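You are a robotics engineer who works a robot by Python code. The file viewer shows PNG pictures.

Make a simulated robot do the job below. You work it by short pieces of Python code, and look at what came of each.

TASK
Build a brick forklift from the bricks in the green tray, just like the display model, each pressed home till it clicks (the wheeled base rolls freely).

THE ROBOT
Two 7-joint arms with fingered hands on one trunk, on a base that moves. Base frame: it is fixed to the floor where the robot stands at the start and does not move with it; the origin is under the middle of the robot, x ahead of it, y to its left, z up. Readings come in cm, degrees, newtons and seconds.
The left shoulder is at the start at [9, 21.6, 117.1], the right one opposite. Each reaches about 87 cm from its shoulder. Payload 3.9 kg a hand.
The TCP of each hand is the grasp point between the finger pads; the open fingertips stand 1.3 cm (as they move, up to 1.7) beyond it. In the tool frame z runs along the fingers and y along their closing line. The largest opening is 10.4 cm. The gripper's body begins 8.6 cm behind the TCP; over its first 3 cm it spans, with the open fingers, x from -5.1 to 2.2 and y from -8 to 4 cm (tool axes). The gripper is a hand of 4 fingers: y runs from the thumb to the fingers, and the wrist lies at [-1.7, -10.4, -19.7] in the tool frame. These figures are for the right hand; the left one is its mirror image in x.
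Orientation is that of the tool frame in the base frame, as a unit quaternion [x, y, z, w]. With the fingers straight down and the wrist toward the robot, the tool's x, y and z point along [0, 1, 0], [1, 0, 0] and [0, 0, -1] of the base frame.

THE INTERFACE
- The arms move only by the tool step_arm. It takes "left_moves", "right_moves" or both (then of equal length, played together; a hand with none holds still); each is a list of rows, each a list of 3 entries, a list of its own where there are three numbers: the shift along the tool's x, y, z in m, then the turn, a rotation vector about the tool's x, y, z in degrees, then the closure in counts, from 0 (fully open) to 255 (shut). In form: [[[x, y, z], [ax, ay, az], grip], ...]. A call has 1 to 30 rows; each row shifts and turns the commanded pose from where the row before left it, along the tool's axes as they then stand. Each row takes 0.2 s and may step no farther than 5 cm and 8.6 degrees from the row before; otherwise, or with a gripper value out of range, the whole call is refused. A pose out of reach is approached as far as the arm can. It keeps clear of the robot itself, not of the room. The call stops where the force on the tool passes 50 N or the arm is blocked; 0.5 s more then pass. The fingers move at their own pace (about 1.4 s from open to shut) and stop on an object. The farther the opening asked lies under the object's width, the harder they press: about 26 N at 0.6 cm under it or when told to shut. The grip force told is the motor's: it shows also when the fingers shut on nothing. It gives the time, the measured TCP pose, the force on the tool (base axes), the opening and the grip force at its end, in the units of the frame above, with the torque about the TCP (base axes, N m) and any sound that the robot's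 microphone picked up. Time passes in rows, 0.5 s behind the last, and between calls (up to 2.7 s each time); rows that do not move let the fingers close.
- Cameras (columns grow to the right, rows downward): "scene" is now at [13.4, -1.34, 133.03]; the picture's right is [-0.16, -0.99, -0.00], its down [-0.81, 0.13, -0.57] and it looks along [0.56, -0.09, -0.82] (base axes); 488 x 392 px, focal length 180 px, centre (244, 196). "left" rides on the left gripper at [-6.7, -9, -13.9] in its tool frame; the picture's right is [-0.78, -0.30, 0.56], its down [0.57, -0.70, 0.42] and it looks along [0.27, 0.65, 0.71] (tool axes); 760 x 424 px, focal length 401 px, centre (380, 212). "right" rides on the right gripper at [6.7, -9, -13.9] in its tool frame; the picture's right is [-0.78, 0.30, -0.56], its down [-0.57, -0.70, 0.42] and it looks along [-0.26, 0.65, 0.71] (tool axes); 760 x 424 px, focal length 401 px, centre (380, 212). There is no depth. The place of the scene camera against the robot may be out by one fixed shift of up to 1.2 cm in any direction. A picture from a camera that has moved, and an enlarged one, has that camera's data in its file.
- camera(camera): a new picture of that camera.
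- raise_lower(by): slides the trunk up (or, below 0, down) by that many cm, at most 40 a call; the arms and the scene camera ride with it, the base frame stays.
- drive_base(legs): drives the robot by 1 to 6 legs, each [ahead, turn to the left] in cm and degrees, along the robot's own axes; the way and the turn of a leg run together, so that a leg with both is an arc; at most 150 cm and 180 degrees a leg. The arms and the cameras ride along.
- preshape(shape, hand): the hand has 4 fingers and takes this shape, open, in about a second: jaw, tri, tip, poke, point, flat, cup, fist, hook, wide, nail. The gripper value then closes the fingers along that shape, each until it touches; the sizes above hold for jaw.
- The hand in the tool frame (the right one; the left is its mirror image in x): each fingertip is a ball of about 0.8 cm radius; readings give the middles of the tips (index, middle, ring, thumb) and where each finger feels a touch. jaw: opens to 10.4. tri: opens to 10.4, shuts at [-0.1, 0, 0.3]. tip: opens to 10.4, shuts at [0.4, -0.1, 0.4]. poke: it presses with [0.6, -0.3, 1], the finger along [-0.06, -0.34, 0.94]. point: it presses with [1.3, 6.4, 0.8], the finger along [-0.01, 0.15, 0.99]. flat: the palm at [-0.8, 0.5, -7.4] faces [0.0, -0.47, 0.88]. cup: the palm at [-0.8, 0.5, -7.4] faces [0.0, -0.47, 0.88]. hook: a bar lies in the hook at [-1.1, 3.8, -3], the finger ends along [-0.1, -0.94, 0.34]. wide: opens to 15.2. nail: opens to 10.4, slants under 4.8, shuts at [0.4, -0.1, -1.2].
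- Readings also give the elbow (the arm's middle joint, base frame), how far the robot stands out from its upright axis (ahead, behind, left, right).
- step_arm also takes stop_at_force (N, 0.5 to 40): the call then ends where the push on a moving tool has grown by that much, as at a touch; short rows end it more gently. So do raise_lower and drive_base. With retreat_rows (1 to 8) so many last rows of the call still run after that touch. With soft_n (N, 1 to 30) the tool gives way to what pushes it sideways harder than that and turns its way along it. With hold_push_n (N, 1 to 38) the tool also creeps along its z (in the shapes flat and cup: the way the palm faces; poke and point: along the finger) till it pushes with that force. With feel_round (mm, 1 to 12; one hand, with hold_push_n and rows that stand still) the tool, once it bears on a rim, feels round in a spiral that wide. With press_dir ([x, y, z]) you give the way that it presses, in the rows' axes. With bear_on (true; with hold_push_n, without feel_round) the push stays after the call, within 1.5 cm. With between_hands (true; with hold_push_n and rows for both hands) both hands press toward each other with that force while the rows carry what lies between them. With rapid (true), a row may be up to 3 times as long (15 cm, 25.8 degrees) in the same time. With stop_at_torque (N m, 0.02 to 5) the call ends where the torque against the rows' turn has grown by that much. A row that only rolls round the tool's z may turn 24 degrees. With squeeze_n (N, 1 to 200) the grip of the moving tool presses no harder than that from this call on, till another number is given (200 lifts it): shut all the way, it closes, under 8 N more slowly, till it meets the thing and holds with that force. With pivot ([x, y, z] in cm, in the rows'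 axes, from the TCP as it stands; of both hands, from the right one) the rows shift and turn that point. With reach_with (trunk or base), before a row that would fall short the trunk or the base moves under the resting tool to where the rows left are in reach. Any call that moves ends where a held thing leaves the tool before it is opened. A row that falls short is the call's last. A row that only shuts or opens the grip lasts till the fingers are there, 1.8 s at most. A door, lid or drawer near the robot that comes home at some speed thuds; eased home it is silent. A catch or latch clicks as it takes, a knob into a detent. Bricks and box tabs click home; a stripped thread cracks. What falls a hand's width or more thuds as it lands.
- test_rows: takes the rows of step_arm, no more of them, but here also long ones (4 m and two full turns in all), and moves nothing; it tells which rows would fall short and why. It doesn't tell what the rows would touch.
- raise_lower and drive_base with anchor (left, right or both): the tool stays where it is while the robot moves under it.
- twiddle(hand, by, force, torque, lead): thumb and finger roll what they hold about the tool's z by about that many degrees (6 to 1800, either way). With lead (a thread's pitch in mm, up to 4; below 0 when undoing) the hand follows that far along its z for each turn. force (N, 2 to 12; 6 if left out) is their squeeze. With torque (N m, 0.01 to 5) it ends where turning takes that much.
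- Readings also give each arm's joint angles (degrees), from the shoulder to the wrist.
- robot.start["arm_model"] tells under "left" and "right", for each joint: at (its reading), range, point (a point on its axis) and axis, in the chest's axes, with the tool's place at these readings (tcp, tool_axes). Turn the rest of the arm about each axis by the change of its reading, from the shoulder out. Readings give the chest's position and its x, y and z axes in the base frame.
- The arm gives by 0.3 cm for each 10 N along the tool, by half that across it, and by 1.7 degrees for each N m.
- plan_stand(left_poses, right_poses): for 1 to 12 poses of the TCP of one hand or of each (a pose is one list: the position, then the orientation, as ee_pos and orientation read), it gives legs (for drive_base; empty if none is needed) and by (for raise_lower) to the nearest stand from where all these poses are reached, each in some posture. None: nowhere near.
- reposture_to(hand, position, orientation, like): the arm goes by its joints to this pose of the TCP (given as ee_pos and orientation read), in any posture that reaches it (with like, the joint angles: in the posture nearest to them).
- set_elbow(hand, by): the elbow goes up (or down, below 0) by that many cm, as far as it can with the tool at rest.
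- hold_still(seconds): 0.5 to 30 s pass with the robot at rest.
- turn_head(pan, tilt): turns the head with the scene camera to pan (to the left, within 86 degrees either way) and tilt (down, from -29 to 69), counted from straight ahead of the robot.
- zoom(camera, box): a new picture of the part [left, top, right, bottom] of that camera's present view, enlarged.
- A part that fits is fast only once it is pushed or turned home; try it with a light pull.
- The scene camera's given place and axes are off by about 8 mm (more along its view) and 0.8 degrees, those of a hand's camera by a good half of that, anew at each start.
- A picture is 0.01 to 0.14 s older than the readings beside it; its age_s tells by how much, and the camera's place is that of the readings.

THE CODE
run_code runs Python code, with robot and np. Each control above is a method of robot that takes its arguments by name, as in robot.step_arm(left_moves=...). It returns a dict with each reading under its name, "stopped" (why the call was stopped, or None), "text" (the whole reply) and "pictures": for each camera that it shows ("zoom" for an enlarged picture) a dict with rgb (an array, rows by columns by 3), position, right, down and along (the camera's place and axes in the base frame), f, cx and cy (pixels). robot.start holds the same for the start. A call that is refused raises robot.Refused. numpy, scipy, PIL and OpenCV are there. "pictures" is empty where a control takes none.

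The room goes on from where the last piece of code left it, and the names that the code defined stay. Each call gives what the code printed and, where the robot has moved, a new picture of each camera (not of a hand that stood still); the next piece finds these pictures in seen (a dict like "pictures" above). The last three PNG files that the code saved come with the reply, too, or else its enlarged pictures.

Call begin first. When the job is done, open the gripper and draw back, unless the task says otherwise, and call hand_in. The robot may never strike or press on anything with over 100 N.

Request:
begin()

```text
The code runs in /workdir/runs/start0.
clock: 0.0
left_ee_pos: [60.53, -4.87, 107.85]
left_orientation: [0.707, 0.707, 0.0, 0.0]
left_wrist_force: [-0.4, 0.1, -0.1]
left_moment: [-0.03, 0.04, -0.02]
left_gripper_width: 10.4
left_grasp_force: 0.0
left_shape: jaw
left_fingertips: [[-1.15, 5.93, 0.34], [1.11, 5.96, 0.38], [3.43, 5.95, 0.0], [0.02, -6.02, 0.1]]
left_joint angles: [103.1, 40.7, -75.8, 79.8, -105.0, 78.4, -116.8]
left_elbow: [35.69, 28.05, 126.29]
right_ee_pos: [40.34, -45.26, 114.28]
right_orientation: [0.707, 0.707, 0.0, 0.0]
right_wrist_force: [0.9, 0.2, -0.8]
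right_moment: [0.01, 0.03, 0.01]
right_gripper_width: 10.36
right_grasp_force: 0.1
right_shape: jaw
right_fingertips: [[1.15, 5.88, 0.24], [-1.1, 5.98, 0.4], [-3.59, 5.89, -0.01], [-0.01, -6.06, 0.14]]
right_joint angles: [-7.8, 71.8, 52.1, 127.1, 84.6, -102.0, 21.3]
right_elbow: [6.54, -50.48, 107.88]
trunk travel left (down, up): [-60.0, 34.0]
robot x, y, heading: [-0.2, -0.17, -0.1]
stands out: [68.2, 23.5, 34.7, 57.4]
chest position: [-0.08, -0.09, 114.76]
chest axes: [[1.0, 0.0, -0.0002], [0.0, 1.0, 0.0002], [0.0002, -0.0002, 1.0]]
head pan, tilt: [-9.0, 55.1]
at 0 s; pictures: scene, right, left
```

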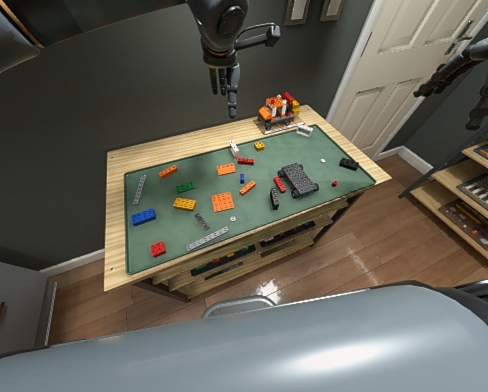

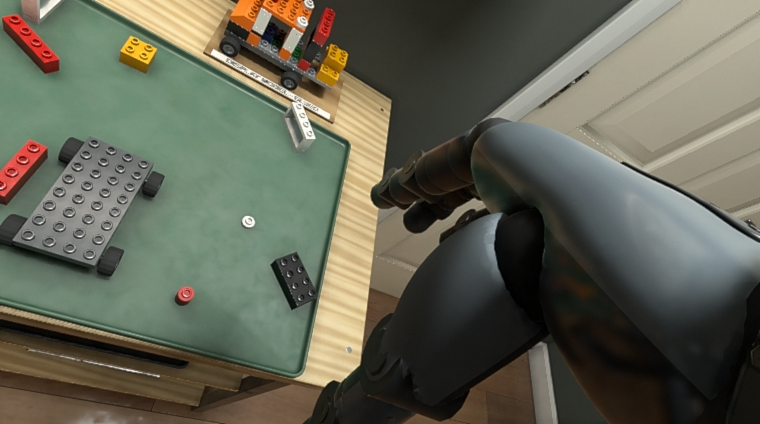

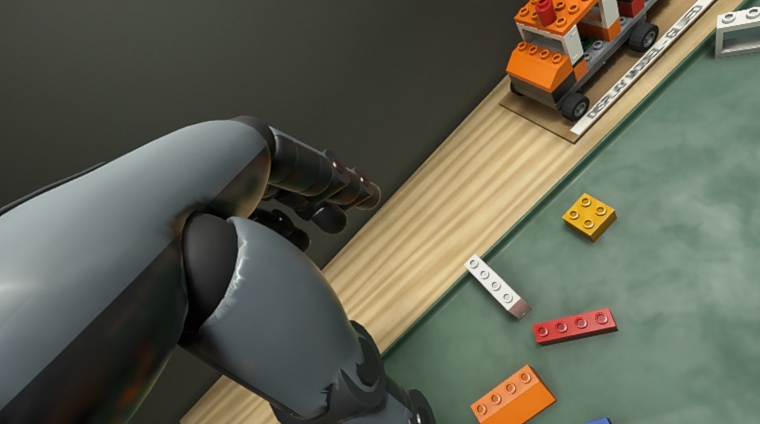

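```python
import json
print(robot.start.keys())
print(robot.start["arm_model"])
for k,v in robot.start["pictures"].items():
    print(k,{a:b for a,b in v.items() if a!='rgb'})
from PIL import Image
r=robot.zoom(camera="scene",box=[230,75,330,155])
print(r['text'])
Image.fromarray(r['pictures']['zoom']['rgb']).save('a.png')
r=robot.zoom(camera="scene",box=[110,130,260,280])
Image.fromarray(r['pictures']['zoom']['rgb']).save('b.png')
r=robot.zoom(camera="scene",box=[220,110,380,230])
Image.fromarray(r['pictures']['zoom']['rgb']).save('c.png')
```

```text
dict_keys(['stopped', 'text', 'clock', 'left_ee_pos', 'left_orientation', 'left_wrist_force', 'left_moment', 'left_gripper_width', 'left_grasp_force', 'left_shape', 'left_fingertips', 'left_joint angles', 'left_elbow', 'right_ee_pos', 'right_orientation', 'right_wrist_force', 'right_moment', 'right_gripper_width', 'right_grasp_force', 'right_shape', 'right_fingertips', 'right_joint angles', 'right_elbow', 'trunk travel left (down, up)', 'robot x, y, heading', 'stands out', 'chest position', 'chest axes', 'head pan, tilt', 'pictures', 'arm_model'])
{'left': {'at': [103.09, 40.68, -75.76, 79.82, -105.0, 78.4, -116.77], 'range': [[-66.0, 170.0], [-23.0, 147.0], [-147.0, 147.0], [2.0, 144.0], [-164.0, 164.0], [-115.0, 115.0], [-172.0, 172.0]], 'point': [[6.98, 15.37, 0.01], [8.98, 21.58, 2.41], [16.73, 24.35, 5.16], [35.77, 28.0, 11.71], [43.38, 19.89, 13.75], [49.96, -3.15, 12.88], [53.27, -3.15, 8.49]], 'axis': [[0.0, -0.9554, -0.2954], [-0.2266, -0.2877, 0.9305], [-0.8933, -0.3195, -0.3163], [0.3151, 0.0568, -0.9474], [-0.4734, 0.8746, -0.1051], [0.713, 0.4505, 0.5373], [-0.6019, 0.0001, 0.7986]], 'slides': [False, False, False, False, False, False, False], 'tcp': [60.41, -4.83, -6.77], 'tool_axes': [[0.0, 1.0, -0.0002], [1.0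, 0.0, 0.0001], [0.0001, -0.0002, -1.0]]}, 'right': {'at': [-7.8, 71.75, 52.06, 127.15, 84.64, -102.02, 21.25], 'range': [[-66.0, 170.0], [-23.0, 147.0], [-147.0, 147.0], [2.0, 144.0], [-164.0, 164.0], [-115.0, 115.0], [-172.0, 172.0]], 'point': [[6.98, -15.34, 0.01], [6.7, -22.28, 0.03], [6.02, -30.51, -2.64], [6.5, -50.51, -6.9], [14.14, -49.39, 1.36], [29.88, -46.9, 19.28], [33.2, -46.9, 14.89]], 'axis': [[0.0, -0.9553, 0.2957], [-0.9908, 0.0401, 0.1295], [-0.0786, -0.9482, -0.3079], [-0.7135, -0.1622, 0.6817], [0.6025, 0.3548, 0.715], [0.2895, -0.9319, 0.2184], [0.602, -0.0001, -0.7985]], 'slides': [False, False, False, False, False, False, False], 'tcp': [40.33, -45.23, -0.37], 'tool_axes': [[-0.0001, 1.0, -0.0002], [1.0, 0.0001, 0.0002], [0.0002, -0.0002, -1.0]]}}
scene {'position': array([ 13.4 ,  -1.34, 133.03]), 'right': array([-1.562e-01, -9.877e-01, -1.000e-04]), 'down': array([-0.8102,  0.1282, -0.572 ]), 'along': array([ 0.565 , -0.0892, -0.8203]), 'f': 180.1, 'cx': 244.0, 'cy': 196.0, 'age_s': 0.038}
right {'position': array([ 31.38, -38.55, 128.24]), 'right': array([ 0.2978, -0.7748,  0.5576]), 'down': array([-0.7007, -0.5742, -0.4236]), 'along': array([ 0.6483, -0.2645, -0.714 ]), 'f': 401.0, 'cx': 380.0, 'cy': 212.0, 'age_s': 0.025}
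left {'position': array([ 51.53, -11.52, 121.97]), 'right': array([-0.2972, -0.7749, -0.5579]), 'down': array([-0.7005,  0.574 , -0.424 ]), 'along': array([ 0.6488,  0.2647, -0.7134]), 'f': 401.0, 'cx': 380.0, 'cy': 212.0, 'age_s': 0.043}
4.88 times; it has an f, cx and cy of its own
at 0 s; pictures: a.png, b.png, c.png
```

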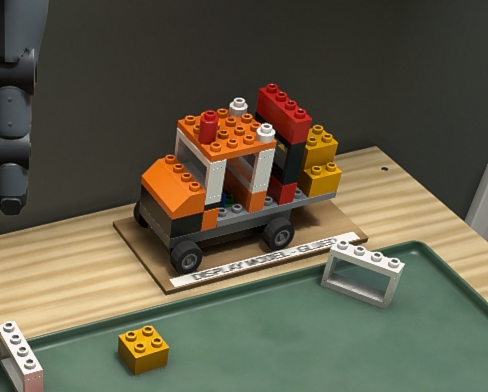

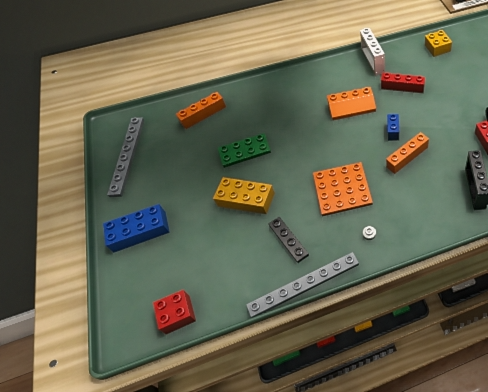

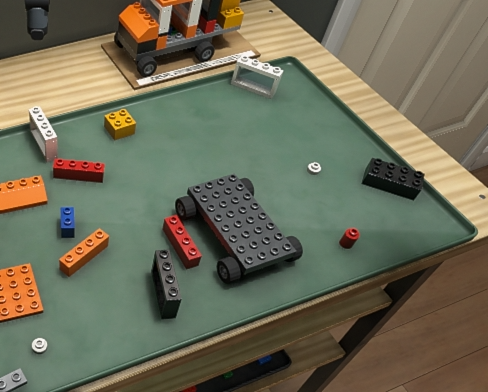

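```python
def Z(cam,box,name=None,scale=1):
    r=robot.zoom(camera=cam,box=[int(b) for b in box])
    p=r['pictures']['zoom']
    if name:
        im=Image.fromarray(p['rgb'])
        if scale!=1: im=im.resize((int(im.width*scale),int(im.height*scale)),Image.LANCZOS)
        im.save(name)
    return p
p=Z('scene',[250,85,310,135],'a.png',2); print({a:b for a,b in p.items() if a!='rgb'},p['rgb'].shape)
p=Z('right',[200,0,380,110],'b.png',1.5); print({a:b for a,b in p.items() if a!='rgb'},p['rgb'].shape)
p=Z('left',[490,0,720,140],'c.png',1.5); print({a:b for a,b in p.items() if a!='rgb'},p['rgb'].shape)
```

```text
{'position': array([ 13.4 ,  -1.34, 133.03]), 'right': array([-1.562e-01, -9.877e-01, -1.000e-04]), 'down': array([-0.8102,  0.1282, -0.572 ]), 'along': array([ 0.565 , -0.0892, -0.8203]), 'f': 1412.2, 'cx': -38.2, 'cy': 870.2, 'age_s': 0.038} (392, 488, 3)
{'position': array([ 31.38, -38.55, 128.24]), 'right': array([ 0.2978, -0.7748,  0.5576]), 'down': array([-0.7007, -0.5742, -0.4236]), 'along': array([ 0.6483, -0.2645, -0.714 ]), 'f': 1545.6, 'cx': 726.9, 'cy': 817.2, 'age_s': 0.025} (424, 760, 3)
{'position': array([ 51.53, -11.52, 121.97]), 'right': array([-0.2972, -0.7749, -0.5579]), 'down': array([-0.7005,  0.574 , -0.424 ]), 'along': array([ 0.6488,  0.2647, -0.7134]), 'f': 1214.4, 'cx': -301.4, 'cy': 642.1, 'age_s': 0.043} (424, 760, 3)
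at 0 s; pictures: a.png, b.png, c.png
```

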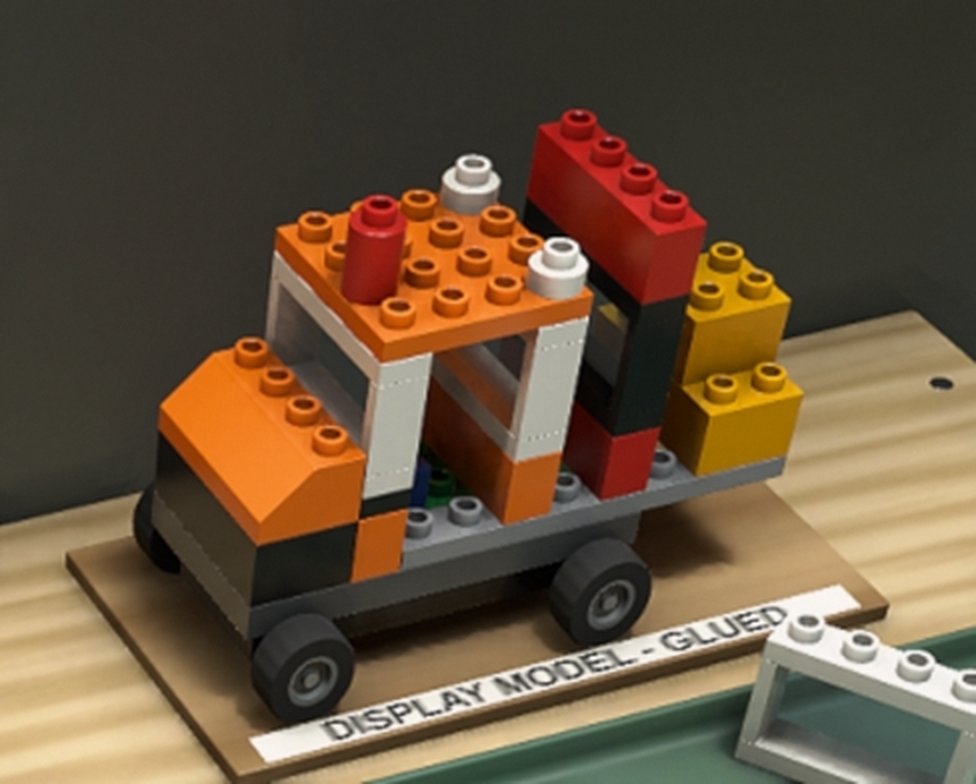

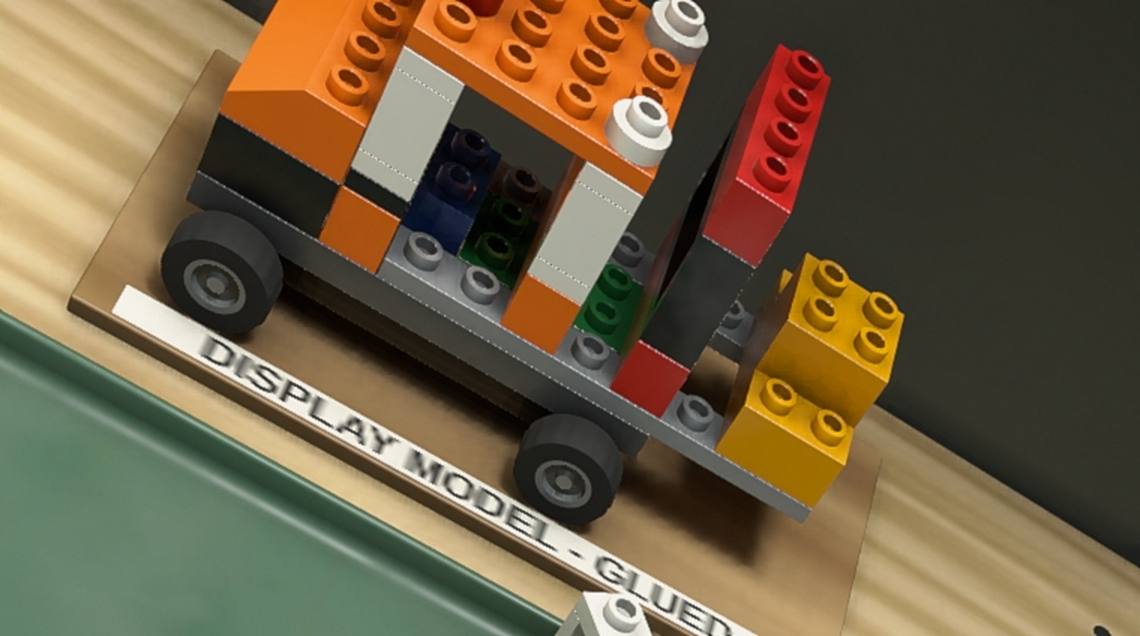

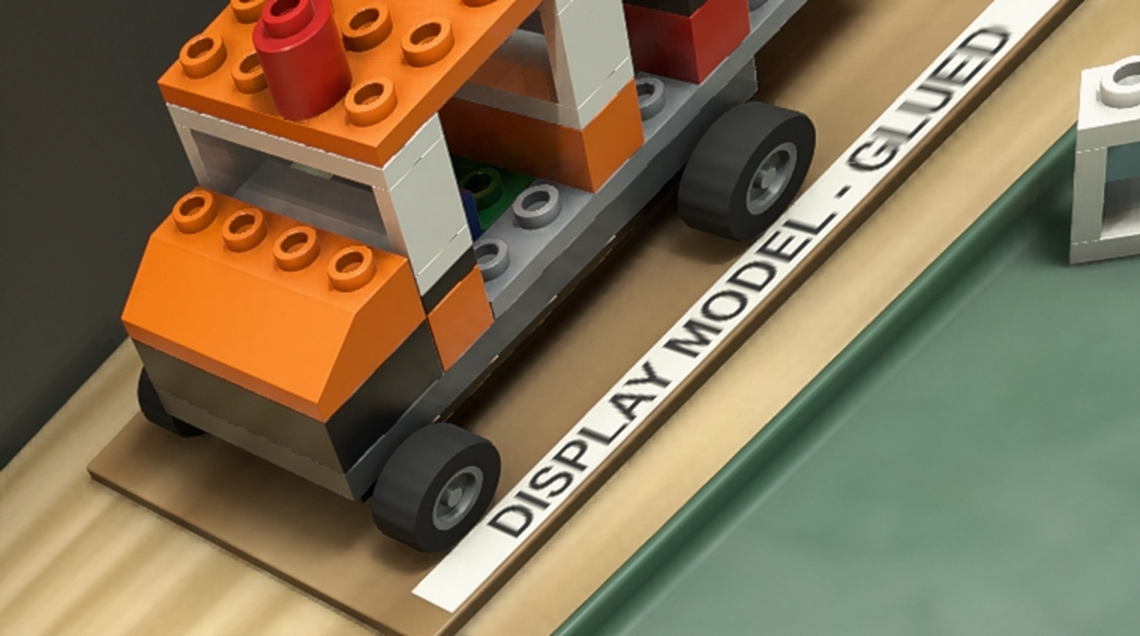

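```python
import time, datetime, os, cv2
print(os.cpu_count())
from scipy.spatial.transform import Rotation as Rot
def ray(p,u,v):
    d=p['along']+p['right']*(u-p['cx'])/p['f']+p['down']*(v-p['cy'])/p['f']
    return d/np.linalg.norm(d)
def proj(p,X):
    X=np.asarray(X,float)-p['position']
    z=X@p['along']
    return np.stack([p['cx']+p['f']*(X@p['right'])/z,p['cy']+p['f']*(X@p['down'])/z],-1)
def onz(p,u,v,z):
    d=ray(p,u,v); return p['position']+d*(z-p['position'][2])/d[2]
def tri(obs):
    A=np.zeros((3,3));b=np.zeros(3)
    for p,u,v in obs:
        d=ray(p,u,v);M=np.eye(3)-np.outer(d,d);A+=M;b+=M@p['position']
    X=np.linalg.solve(A,b)
    return X,[float(np.linalg.norm(np.cross(X-p['position'],ray(p,u,v)))) for p,u,v in obs]
S=robot.start['pictures']
t=time.time()
zs=Z('scene',[220,110,380,230]); print(time.time()-t)
# yellow 2x2, white round
print(tri([(zs,119,117),(S['right'],138,48),(S['left'],588,212)]))
print(tri([(zs,314,167),(S['right'],248,221)]))
print(tri([(zs,351,233),(S['right'],186,293)]))
print(tri([(zs,78,165),(S['left'],575,323),(S['right'],30,38)]))
p=Z('right',[0,120,200,290],'a.png',1.5)
p=Z('left',[440,170,660,424],'b.png',1.5)
p=Z('right',[150,80,360,330],'c.png',1.5)
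```

```text
2
1.139861822128296
(array([ 69.59175358, -16.56088295,  85.1439918 ]), [0.7792530164505098, 0.8654042947850082, 0.09289039873454526])
(array([ 58.25635896, -39.41855862,  83.80897983]), [0.640446758683775, 0.640446758683758])
(array([ 46.67079109, -38.5152425 ,  84.96695489]), [0.6383472052945555, 0.6383472052945903])
(array([61.85742382, -9.89414029, 84.93640423]), [0.7684333281164404, 0.1129769129892902, 0.839877125474735])
at 0 s; pictures: a.png, b.png, c.png
```

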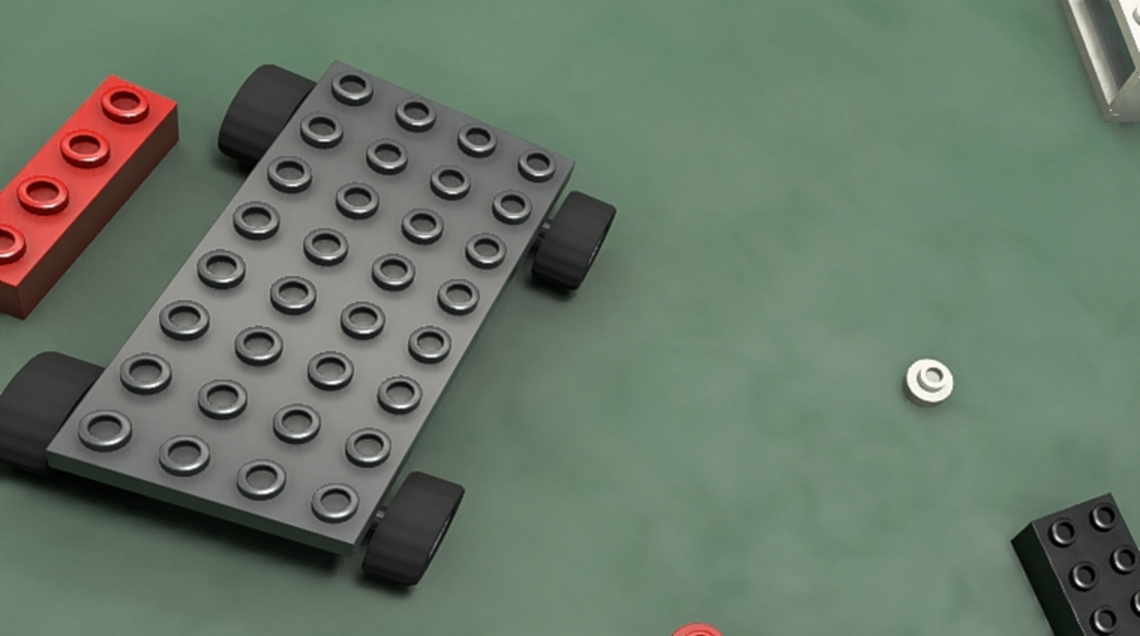

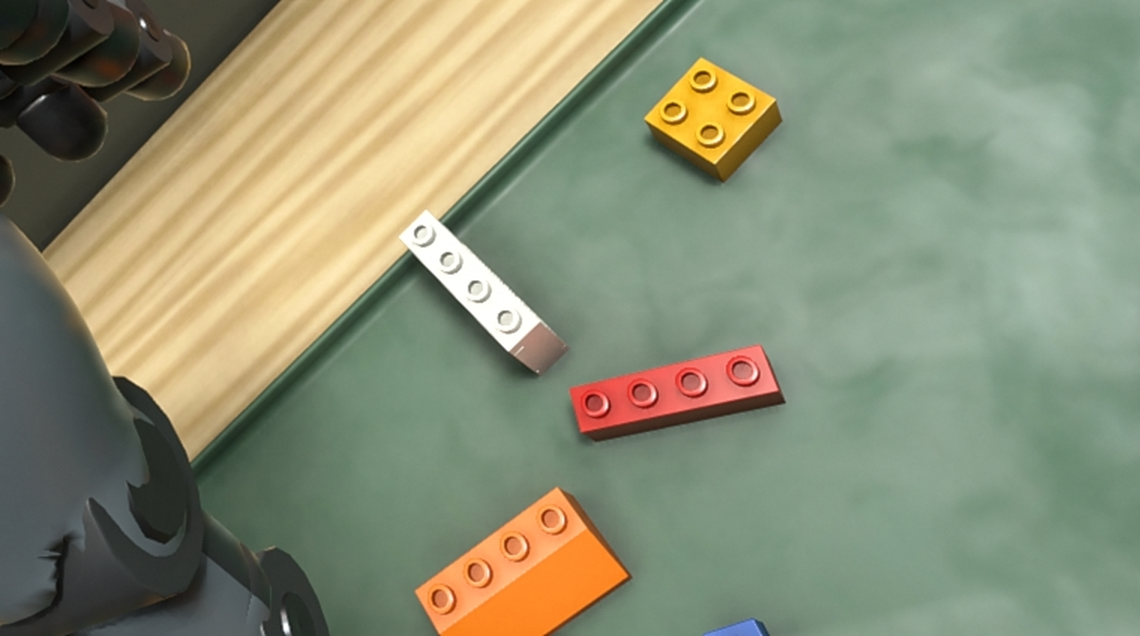

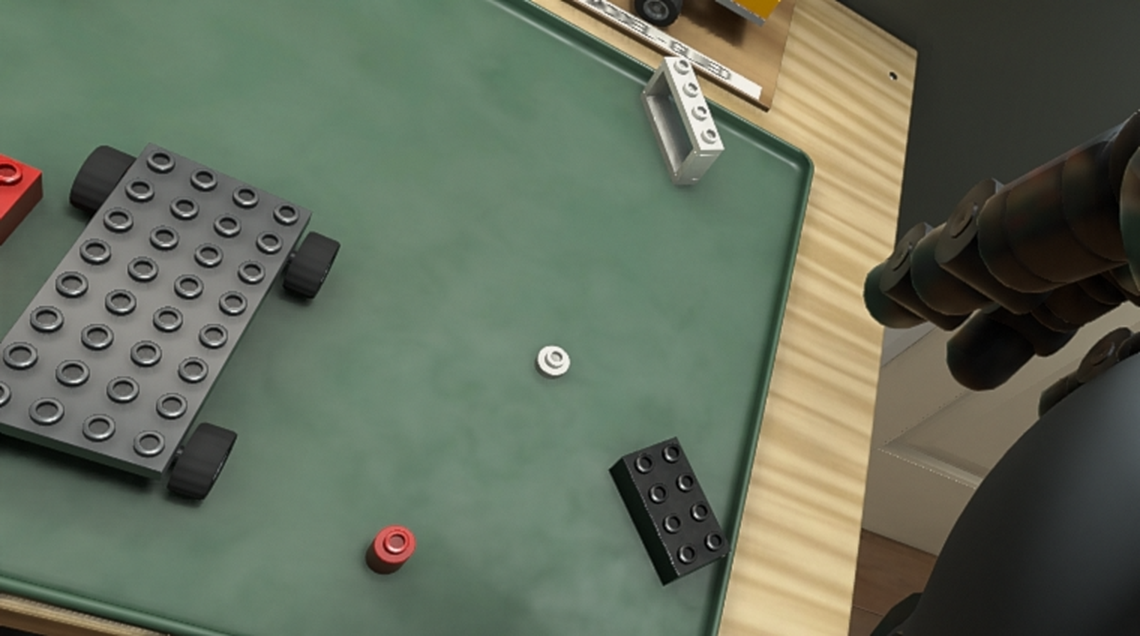

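```python
lib = r'''
import numpy as np, time, cv2, pickle
from PIL import Image
from scipy.spatial.transform import Rotation as Rot, Slerp
R0=np.array([[0,1,0],[1,0,0],[0,0,-1.]])
def Rz(a): return Rot.from_euler('z',a,degrees=True).as_matrix()
def Rx(a): return Rot.from_euler('x',a,degrees=True).as_matrix()
def Ry(a): return Rot.from_euler('y',a,degrees=True).as_matrix()
def RV(v): return Rot.from_rotvec(np.asarray(v,float),degrees=True).as_matrix()
def rv(R): return Rot.from_matrix(R).as_rotvec(degrees=True)
def RD(yaw): return Rz(yaw)@R0
def quat(R): return [float(x) for x in Rot.from_matrix(R).as_quat()]
def yawof(R): return float(np.degrees(np.arctan2(R[1,1],R[0,1])))
def upd(r):
    for k,v in r.items():
        if k not in('pictures',): ST[k]=v
    return r
def meas(h):
    return np.array(ST[h+'_ee_pos'],float),Rot.from_quat(ST[h+'_orientation']).as_matrix()
def sync(h): CMD[h]=meas(h)
def mkrows(p0,R0_,p1,R1,g,step=3.0,ang=7.0,n=None):
    dv=rv(R0_.T@R1)
    if n is None: n=int(max(1,np.ceil(np.linalg.norm(p1-p0)/step),np.ceil(np.linalg.norm(dv)/ang)))
    rows=[]
    for i in range(n):
        Ri=R0_@RV(dv*i/n)
        rows.append([[float(x) for x in Ri.T@(p1-p0)/n/100],[float(x) for x in dv/n],g])
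    return rows
def brief(h,r=None):
    p,R=meas(h);pc,Rc=CMD[h]
    s=f"{h} t={ST['clock']} p={p} yaw={yawof(R):.1f} err={np.round(p-pc,2)} rerr={np.round(rv(R@Rc.T),2)} F={ST[h+'_wrist_force']} M={ST[h+'_moment']} w={ST[h+'_gripper_width']} gf={ST[h+'_grasp_force']}"
    if r is not None:
        if r.get('stopped'): s+=' STOP:'+str(r['stopped'])
        ex={k:v for k,v in r.items() if k not in robot.start.keys()}
        if ex: s+=' '+str(ex)
    print(s)
def go(h,p=None,R=None,g=None,step=3.0,ang=7.0,n=None,quiet=False,tail=0,**kw):
    p0,R0_=CMD[h]
    p=p0 if p is None else np.asarray(p,float); R=R0_ if R is None else R
    if g is None: g=GR[h]
    GR[h]=g
    rows=mkrows(p0,R0_,p,R,g,step,ang,n)+[[[0,0,0],[0,0,0],g]]*tail
    for i in range(0,len(rows),30):
        r=upd(robot.step_arm(**{h+'_moves':rows[i:i+30]},**kw))
        for c,pp in r['pictures'].items(): LAST[c]=pp
        if r['stopped']: break
    CMD[h]=(p.copy(),R.copy())
    if not quiet or r['stopped']: brief(h,r)
    if r['stopped']: sync(h)
    return r
def test(h,p,R):
    p0,R0_=CMD[h]
    rows=mkrows(p0,R0_,np.asarray(p,float),R,GR[h],n=6)
    return robot.test_rows(**{h+'_moves':rows})
def ortho(pics,x0,x1,y0,y1,z,res=12):
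    # up = +x, left = +y
    xs=np.arange(x1,x0,-1/res);ys=np.arange(y1,y0,-1/res)
    X=np.stack(list(np.meshgrid(xs,ys,indexing='ij'))+[np.full((len(xs),len(ys)),z)],-1)
    out=np.zeros(X.shape,np.uint8)
    for p in pics:
        uv=proj(p,X).astype(np.float32);H,W=p['rgb'].shape[:2]
        m=(uv[...,0]>=0)&(uv[...,0]<=W-1)&(uv[...,1]>=0)&(uv[...,1]<=H-1)
        out[m]=cv2.remap(p['rgb'],uv[...,0],uv[...,1],cv2.INTER_CUBIC)[m]
    for x in range(int(np.ceil(x0/5))*5,int(x1)+1,5):
        v=int((x1-x)*res);cv2.line(out,(0,v),(12,v),(255,255,0),1);cv2.putText(out,str(x),(14,v+4),0,0.4,(255,255,0),1)
        for y in range(int(np.ceil(y0/5))*5,int(y1)+1,5): cv2.circle(out,(int((y1-y)*res),v),1,(255,255,0),-1)
    for y in range(int(np.ceil(y0/5))*5,int(y1)+1,5):
        u=int((y1-y)*res);cv2.line(out,(u,0),(u,12),(255,255,0),1);cv2.putText(out,str(y),(u-8,24),0,0.4,(255,255,0),1)
    return out
def save(a,name): Image.fromarray(a).save(name)
'''
open('lib1.py','w').write(lib); exec(lib)
np.set_printoptions(precision=2,suppress=True,linewidth=160)
ST={};CMD={};GR={'left':0,'right':0};LAST={}
upd(robot.start); sync('left');sync('right')
pics=[S['scene']]
for u in (100,200,300):
    for v in (100,190):
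        pics.append(Z('scene',[u-2,v-2,u+110,v+92]))
o=ortho(pics,25,95,-60,40,84,res=15);save(o,'a.png')
```

```text
at 0 s; pictures: a.png
```

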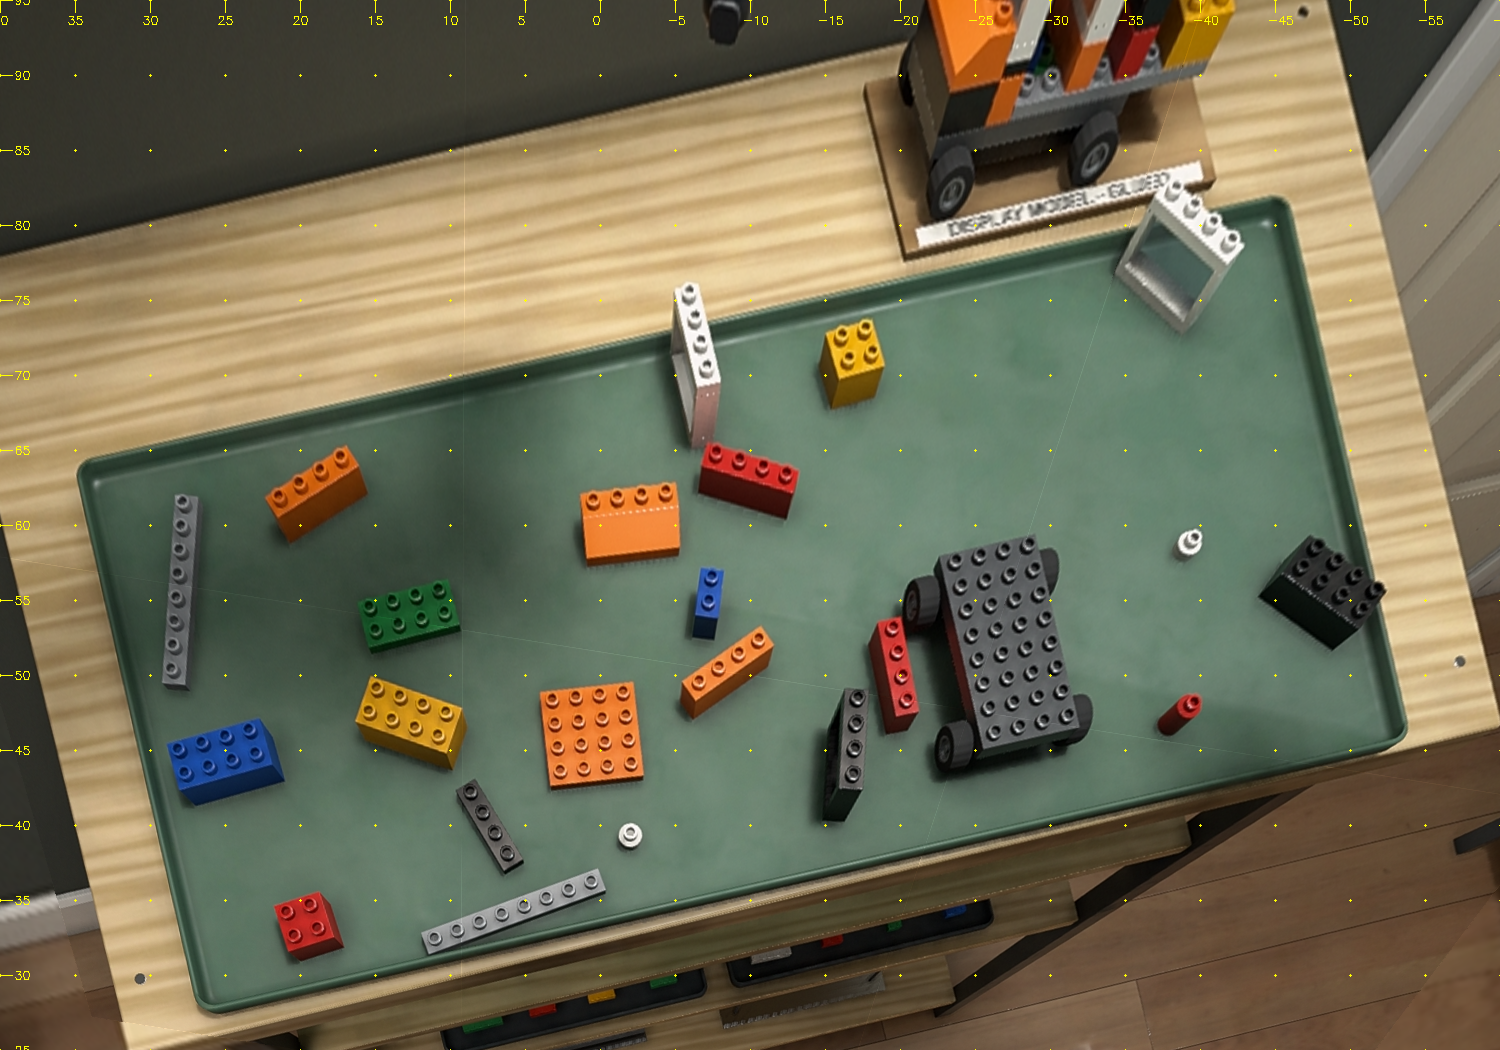

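```python
r=test('right',[50,-33,102],RD(13)); print(r['text'])
r=go('right',[48,-36,104],RD(13))
print(r['text'])
```

```text
every row is in reach
right fingertips at the last pose, as now bent (base frame): [[55.5, -30.5, 101.7], [56.1, -32.7, 101.6], [56.6, -35.1, 102.0], [44.2, -34.3, 101.9]]
right t=1.8 p=[ 47.7  -35.88 104.16] yaw=12.9 err=[-0.3   0.12  0.16] rerr=[ 0.07  0.09 -0.09] F=[-0.7, 0.2, 1.1] M=[0.01, -0.04, 0.01] w=10.37 gf=0.2 {"right joints allow a turn about the tool's z of": [140.0, -190.0]}
clock: 1.8
left_ee_pos: [60.53, -4.9, 107.84]
left_orientation: [0.707, 0.707, 0.0, 0.0]
left_wrist_force: [-0.2, 0.5, -0.9]
left_moment: [0.02, -0.04, 0.0]
left_gripper_width: 10.4
left_grasp_force: 0.1
left_shape: jaw
left_fingertips: [[-1.15, 5.93, 0.34], [1.11, 5.96, 0.38], [3.43, 5.95, 0.0], [0.02, -6.02, 0.1]]
left_joint angles: [103.1, 40.6, -75.8, 79.8, -105.0, 78.4, -116.8]
left_elbow: [35.69, 28.05, 126.29]
right_ee_pos: [47.7, -35.88, 104.16]
right_orientation: [0.623, 0.782, 0.0, -0.001]
right_wrist_force: [-0.7, 0.2, 1.1]
right_moment: [0.01, -0.04, 0.01]
right_gripper_width: 10.37
right_grasp_force: 0.2
right_shape: jaw
right_fingertips: [[1.15, 5.88, 0.24], [-1.1, 5.98, 0.4], [-3.55, 5.94, 0.01], [-0.01, -6.06, 0.14]]
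right_joint angles: [-4.4, 73.9, 24.5, 131.5, 76.9, -81.2, 21.2]
right_elbow: [8.35, -50.61, 107.87]
right joints allow a turn about the tool's z of: [140.0, -190.0]
trunk travel left (down, up): [-60.0, 34.0]
robot x, y, heading: [-0.2, -0.17, -0.1]
stands out: [68.2, 23.5, 34.6, 58.0]
chest position: [-0.09, -0.1, 114.76]
chest axes: [[1.0, 0.0, 0.0], [0.0, 1.0, 0.0003], [0.0, -0.0003, 1.0]]
head pan, tilt: [-9.0, 55.1]
at 2 s; pictures: scene, right
```

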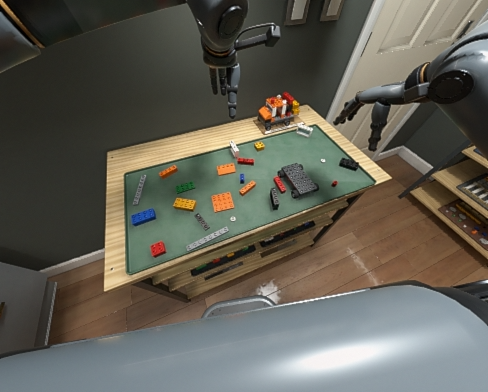

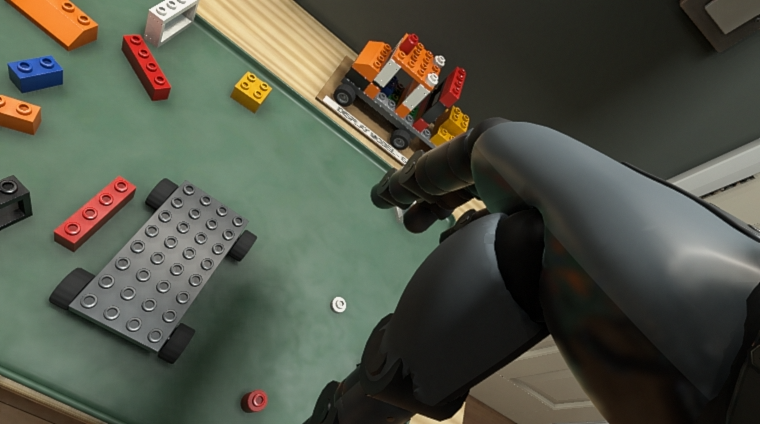

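```python
t=time.time()
r=upd(robot.hold_still(seconds=1)); brief('right',r); print(time.time()-t)
p0=CMD['right'][0].copy()
for d in [(0.1,0,0),(0.2,0,0),(0.3,0,0),(0.3,0.1,0),(0.3,0.2,0),(0,0,0),(0,0,-1),(0,0,-2),(0,0,-1),(0,0,0)]:
    t=time.time()
    r=go('right',p0+d,tail=1); print(ST['right_joint angles'],ST['chest position'],round(time.time()-t,1))
```

```text
right t=2.8 p=[ 47.76 -35.8  104.13] yaw=13.0 err=[-0.24  0.2   0.13] rerr=[ 0.09 -0.07 -0.02] F=[-0.2, -0.1, -1.0] M=[-0.03, 0.01, 0.03] w=10.37 gf=0.0 {'left_mean force': [0.19, 0.15, -0.05], 'right_mean force': [0.43, 0.09, -0.03]}
1.3169922828674316
right t=3.3 p=[ 48.   -35.96 103.99] yaw=13.0 err=[-0.1   0.04 -0.01] rerr=[ 0.09 -0.07 -0.02] F=[0.6, 0.4, -0.4] M=[0.0, 0.02, 0.01] w=10.37 gf=0.0 {"right joints allow a turn about the tool's z of": [140.0, -190.0]}
[-4.2, 73.8, 24.2, 131.3, 76.8, -80.9, 21.0] [-0.07, -0.09, 114.76] 0.7
right t=4.1 p=[ 48.06 -35.95 104.18] yaw=13.0 err=[-0.14  0.05  0.18] rerr=[ 0.09 -0.07 -0.02] F=[-0.2, 0.6, 0.1] M=[-0.01, -0.03, 0.03] w=10.37 gf=0.0 {"right joints allow a turn about the tool's z of": [140.0, -190.0]}
[-3.8, 74.1, 23.8, 131.0, 76.8, -80.7, 21.1] [-0.09, -0.08, 114.76] 1.1
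right t=4.9 p=[ 48.34 -35.82 104.01] yaw=13.0 err=[0.04 0.18 0.01] rerr=[-0.07 -0.09 -0.02] F=[-0.6, -0.4, 0.5] M=[0.0, -0.01, 0.0] w=10.37 gf=0.1 {"right joints allow a turn about the tool's z of": [140.0, -190.0]}
[-3.4, 74.3, 23.2, 130.7, 76.7, -80.4, 21.2] [-0.08, -0.09, 114.76] 1.2
right t=5.4 p=[ 48.36 -35.83 104.  ] yaw=13.0 err=[0.06 0.07 0.  ] rerr=[ 0.09 -0.07 -0.02] F=[0.1, 0.9, -1.1] M=[0.04, -0.02, -0.01] w=10.37 gf=0.0 {"right joints allow a turn about the tool's z of": [140.0, -190.0]}
[-3.3, 74.4, 23.0, 130.7, 76.6, -80.4, 21.3] [-0.08, -0.09, 114.76] 0.8
right t=5.9 p=[ 48.36 -35.83 104.01] yaw=13.0 err=[ 0.06 -0.03  0.01] rerr=[ 0.09 -0.07 -0.02] F=[0.0, -0.3, 0.1] M=[0.0, -0.03, 0.04] w=10.37 gf=0.0 {"right joints allow a turn about the tool's z of": [140.0, -190.0]}
[-3.3, 74.4, 23.0, 130.7, 76.6, -80.4, 21.3] [-0.08, -0.09, 114.76] 0.7
right t=6.5 p=[ 47.89 -36.08 104.13] yaw=13.0 err=[-0.11 -0.08  0.13] rerr=[ 0.09 -0.07 -0.02] F=[-0.7, 0.3, 0.4] M=[0.02, -0.01, -0.02] w=10.37 gf=0.0 {"right joints allow a turn about the tool's z of": [140.0, -190.0]}
[-4.4, 73.7, 24.4, 131.2, 76.7, -81.0, 20.8] [-0.1, -0.1, 114.76] 0.9
right t=7.2 p=[ 47.92 -36.02 103.15] yaw=13.0 err=[-0.08 -0.02  0.15] rerr=[ 0.09 -0.07 -0.02] F=[0.1, 0.2, 0.4] M=[-0.01, 0.0, 0.0] w=10.37 gf=0.0 {"right joints allow a turn about the tool's z of": [140.0, -200.0]}
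[-5.1, 73.1, 23.5, 131.5, 75.5, -80.0, 20.8] [-0.08, -0.09, 114.76] 1.1
right t=7.8 p=[ 47.89 -35.98 102.06] yaw=13.0 err=[-0.11  0.02  0.06] rerr=[ 0.09 -0.07 -0.02] F=[0.8, 0.0, 0.7] M=[0.01, 0.0, -0.01] w=10.37 gf=0.0 {"right joints allow a turn about the tool's z of": [140.0, -200.0]}
[-6.1, 72.4, 22.7, 131.8, 74.1, -79.0, 20.5] [-0.08, -0.1, 114.76] 1.0
right t=8.4 p=[ 48.12 -36.2  103.03] yaw=13.0 err=[ 0.12 -0.2   0.03] rerr=[ 0.09 -0.07 -0.02] F=[0.8, 0.0, 0.2] M=[0.0, -0.01, 0.02] w=10.37 gf=0.1 {"right joints allow a turn about the tool's z of": [140.0, -190.0]}
[-5.0, 73.1, 23.3, 131.2, 75.4, -79.9, 20.5] [-0.08, -0.08, 114.76] 0.7
right t=8.8 p=[ 48.04 -36.1  103.95] yaw=13.1 err=[ 0.04 -0.1  -0.05] rerr=[-0.07 -0.09  0.07] F=[-0.2, 0.8, -0.5] M=[0.01, 0.0, -0.02] w=10.37 gf=0.1 {"right joints allow a turn about the tool's z of": [140.0, -190.0]}
[-4.0, 73.8, 23.9, 130.8, 76.7, -80.8, 20.6] [-0.08, -0.08, 114.76] 0.7
at 9 s; pictures: scene, right
```

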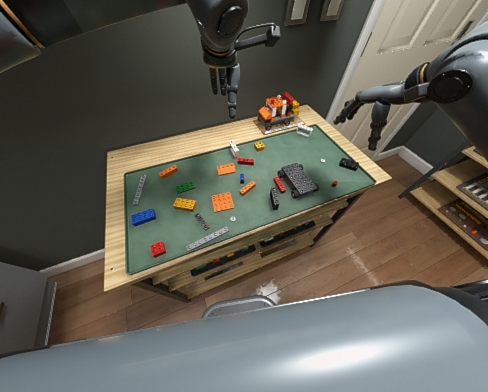

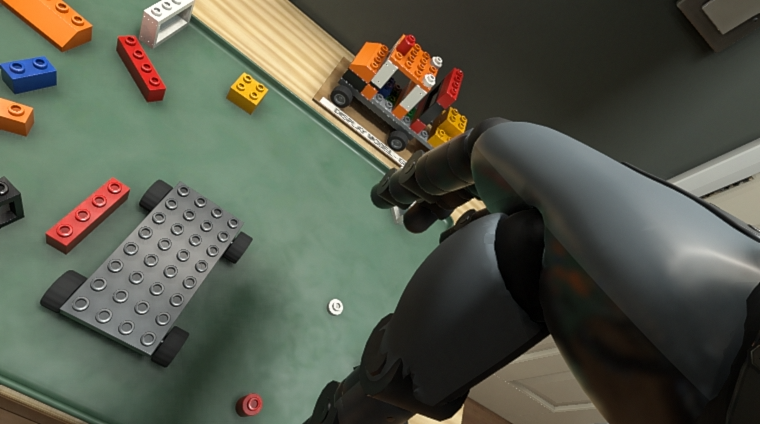

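```python
pa=Z('right',[30,170,270,380],'a.png',2)
pb=Z('right',[60,270,186,340],'b.png',2)
pc=Z('right',[30,170,156,255],'c.png',2)
print(pa['f'],pb['f'],pa['position'],LAST['right']['position'],pa['right'],pa['along'].tolist())
```

```text
Traceback (most recent call last):
  File "code7", line 5, in <module>
    print(pa['f'],pb['f'],pa['position'],LAST['right']['position'],pa['right'],pa['along'].tolist())
                                         ~~~~^^^^^^^^^
KeyError: 'right'
at 9 s; pictures: a.png, b.png, c.png
```

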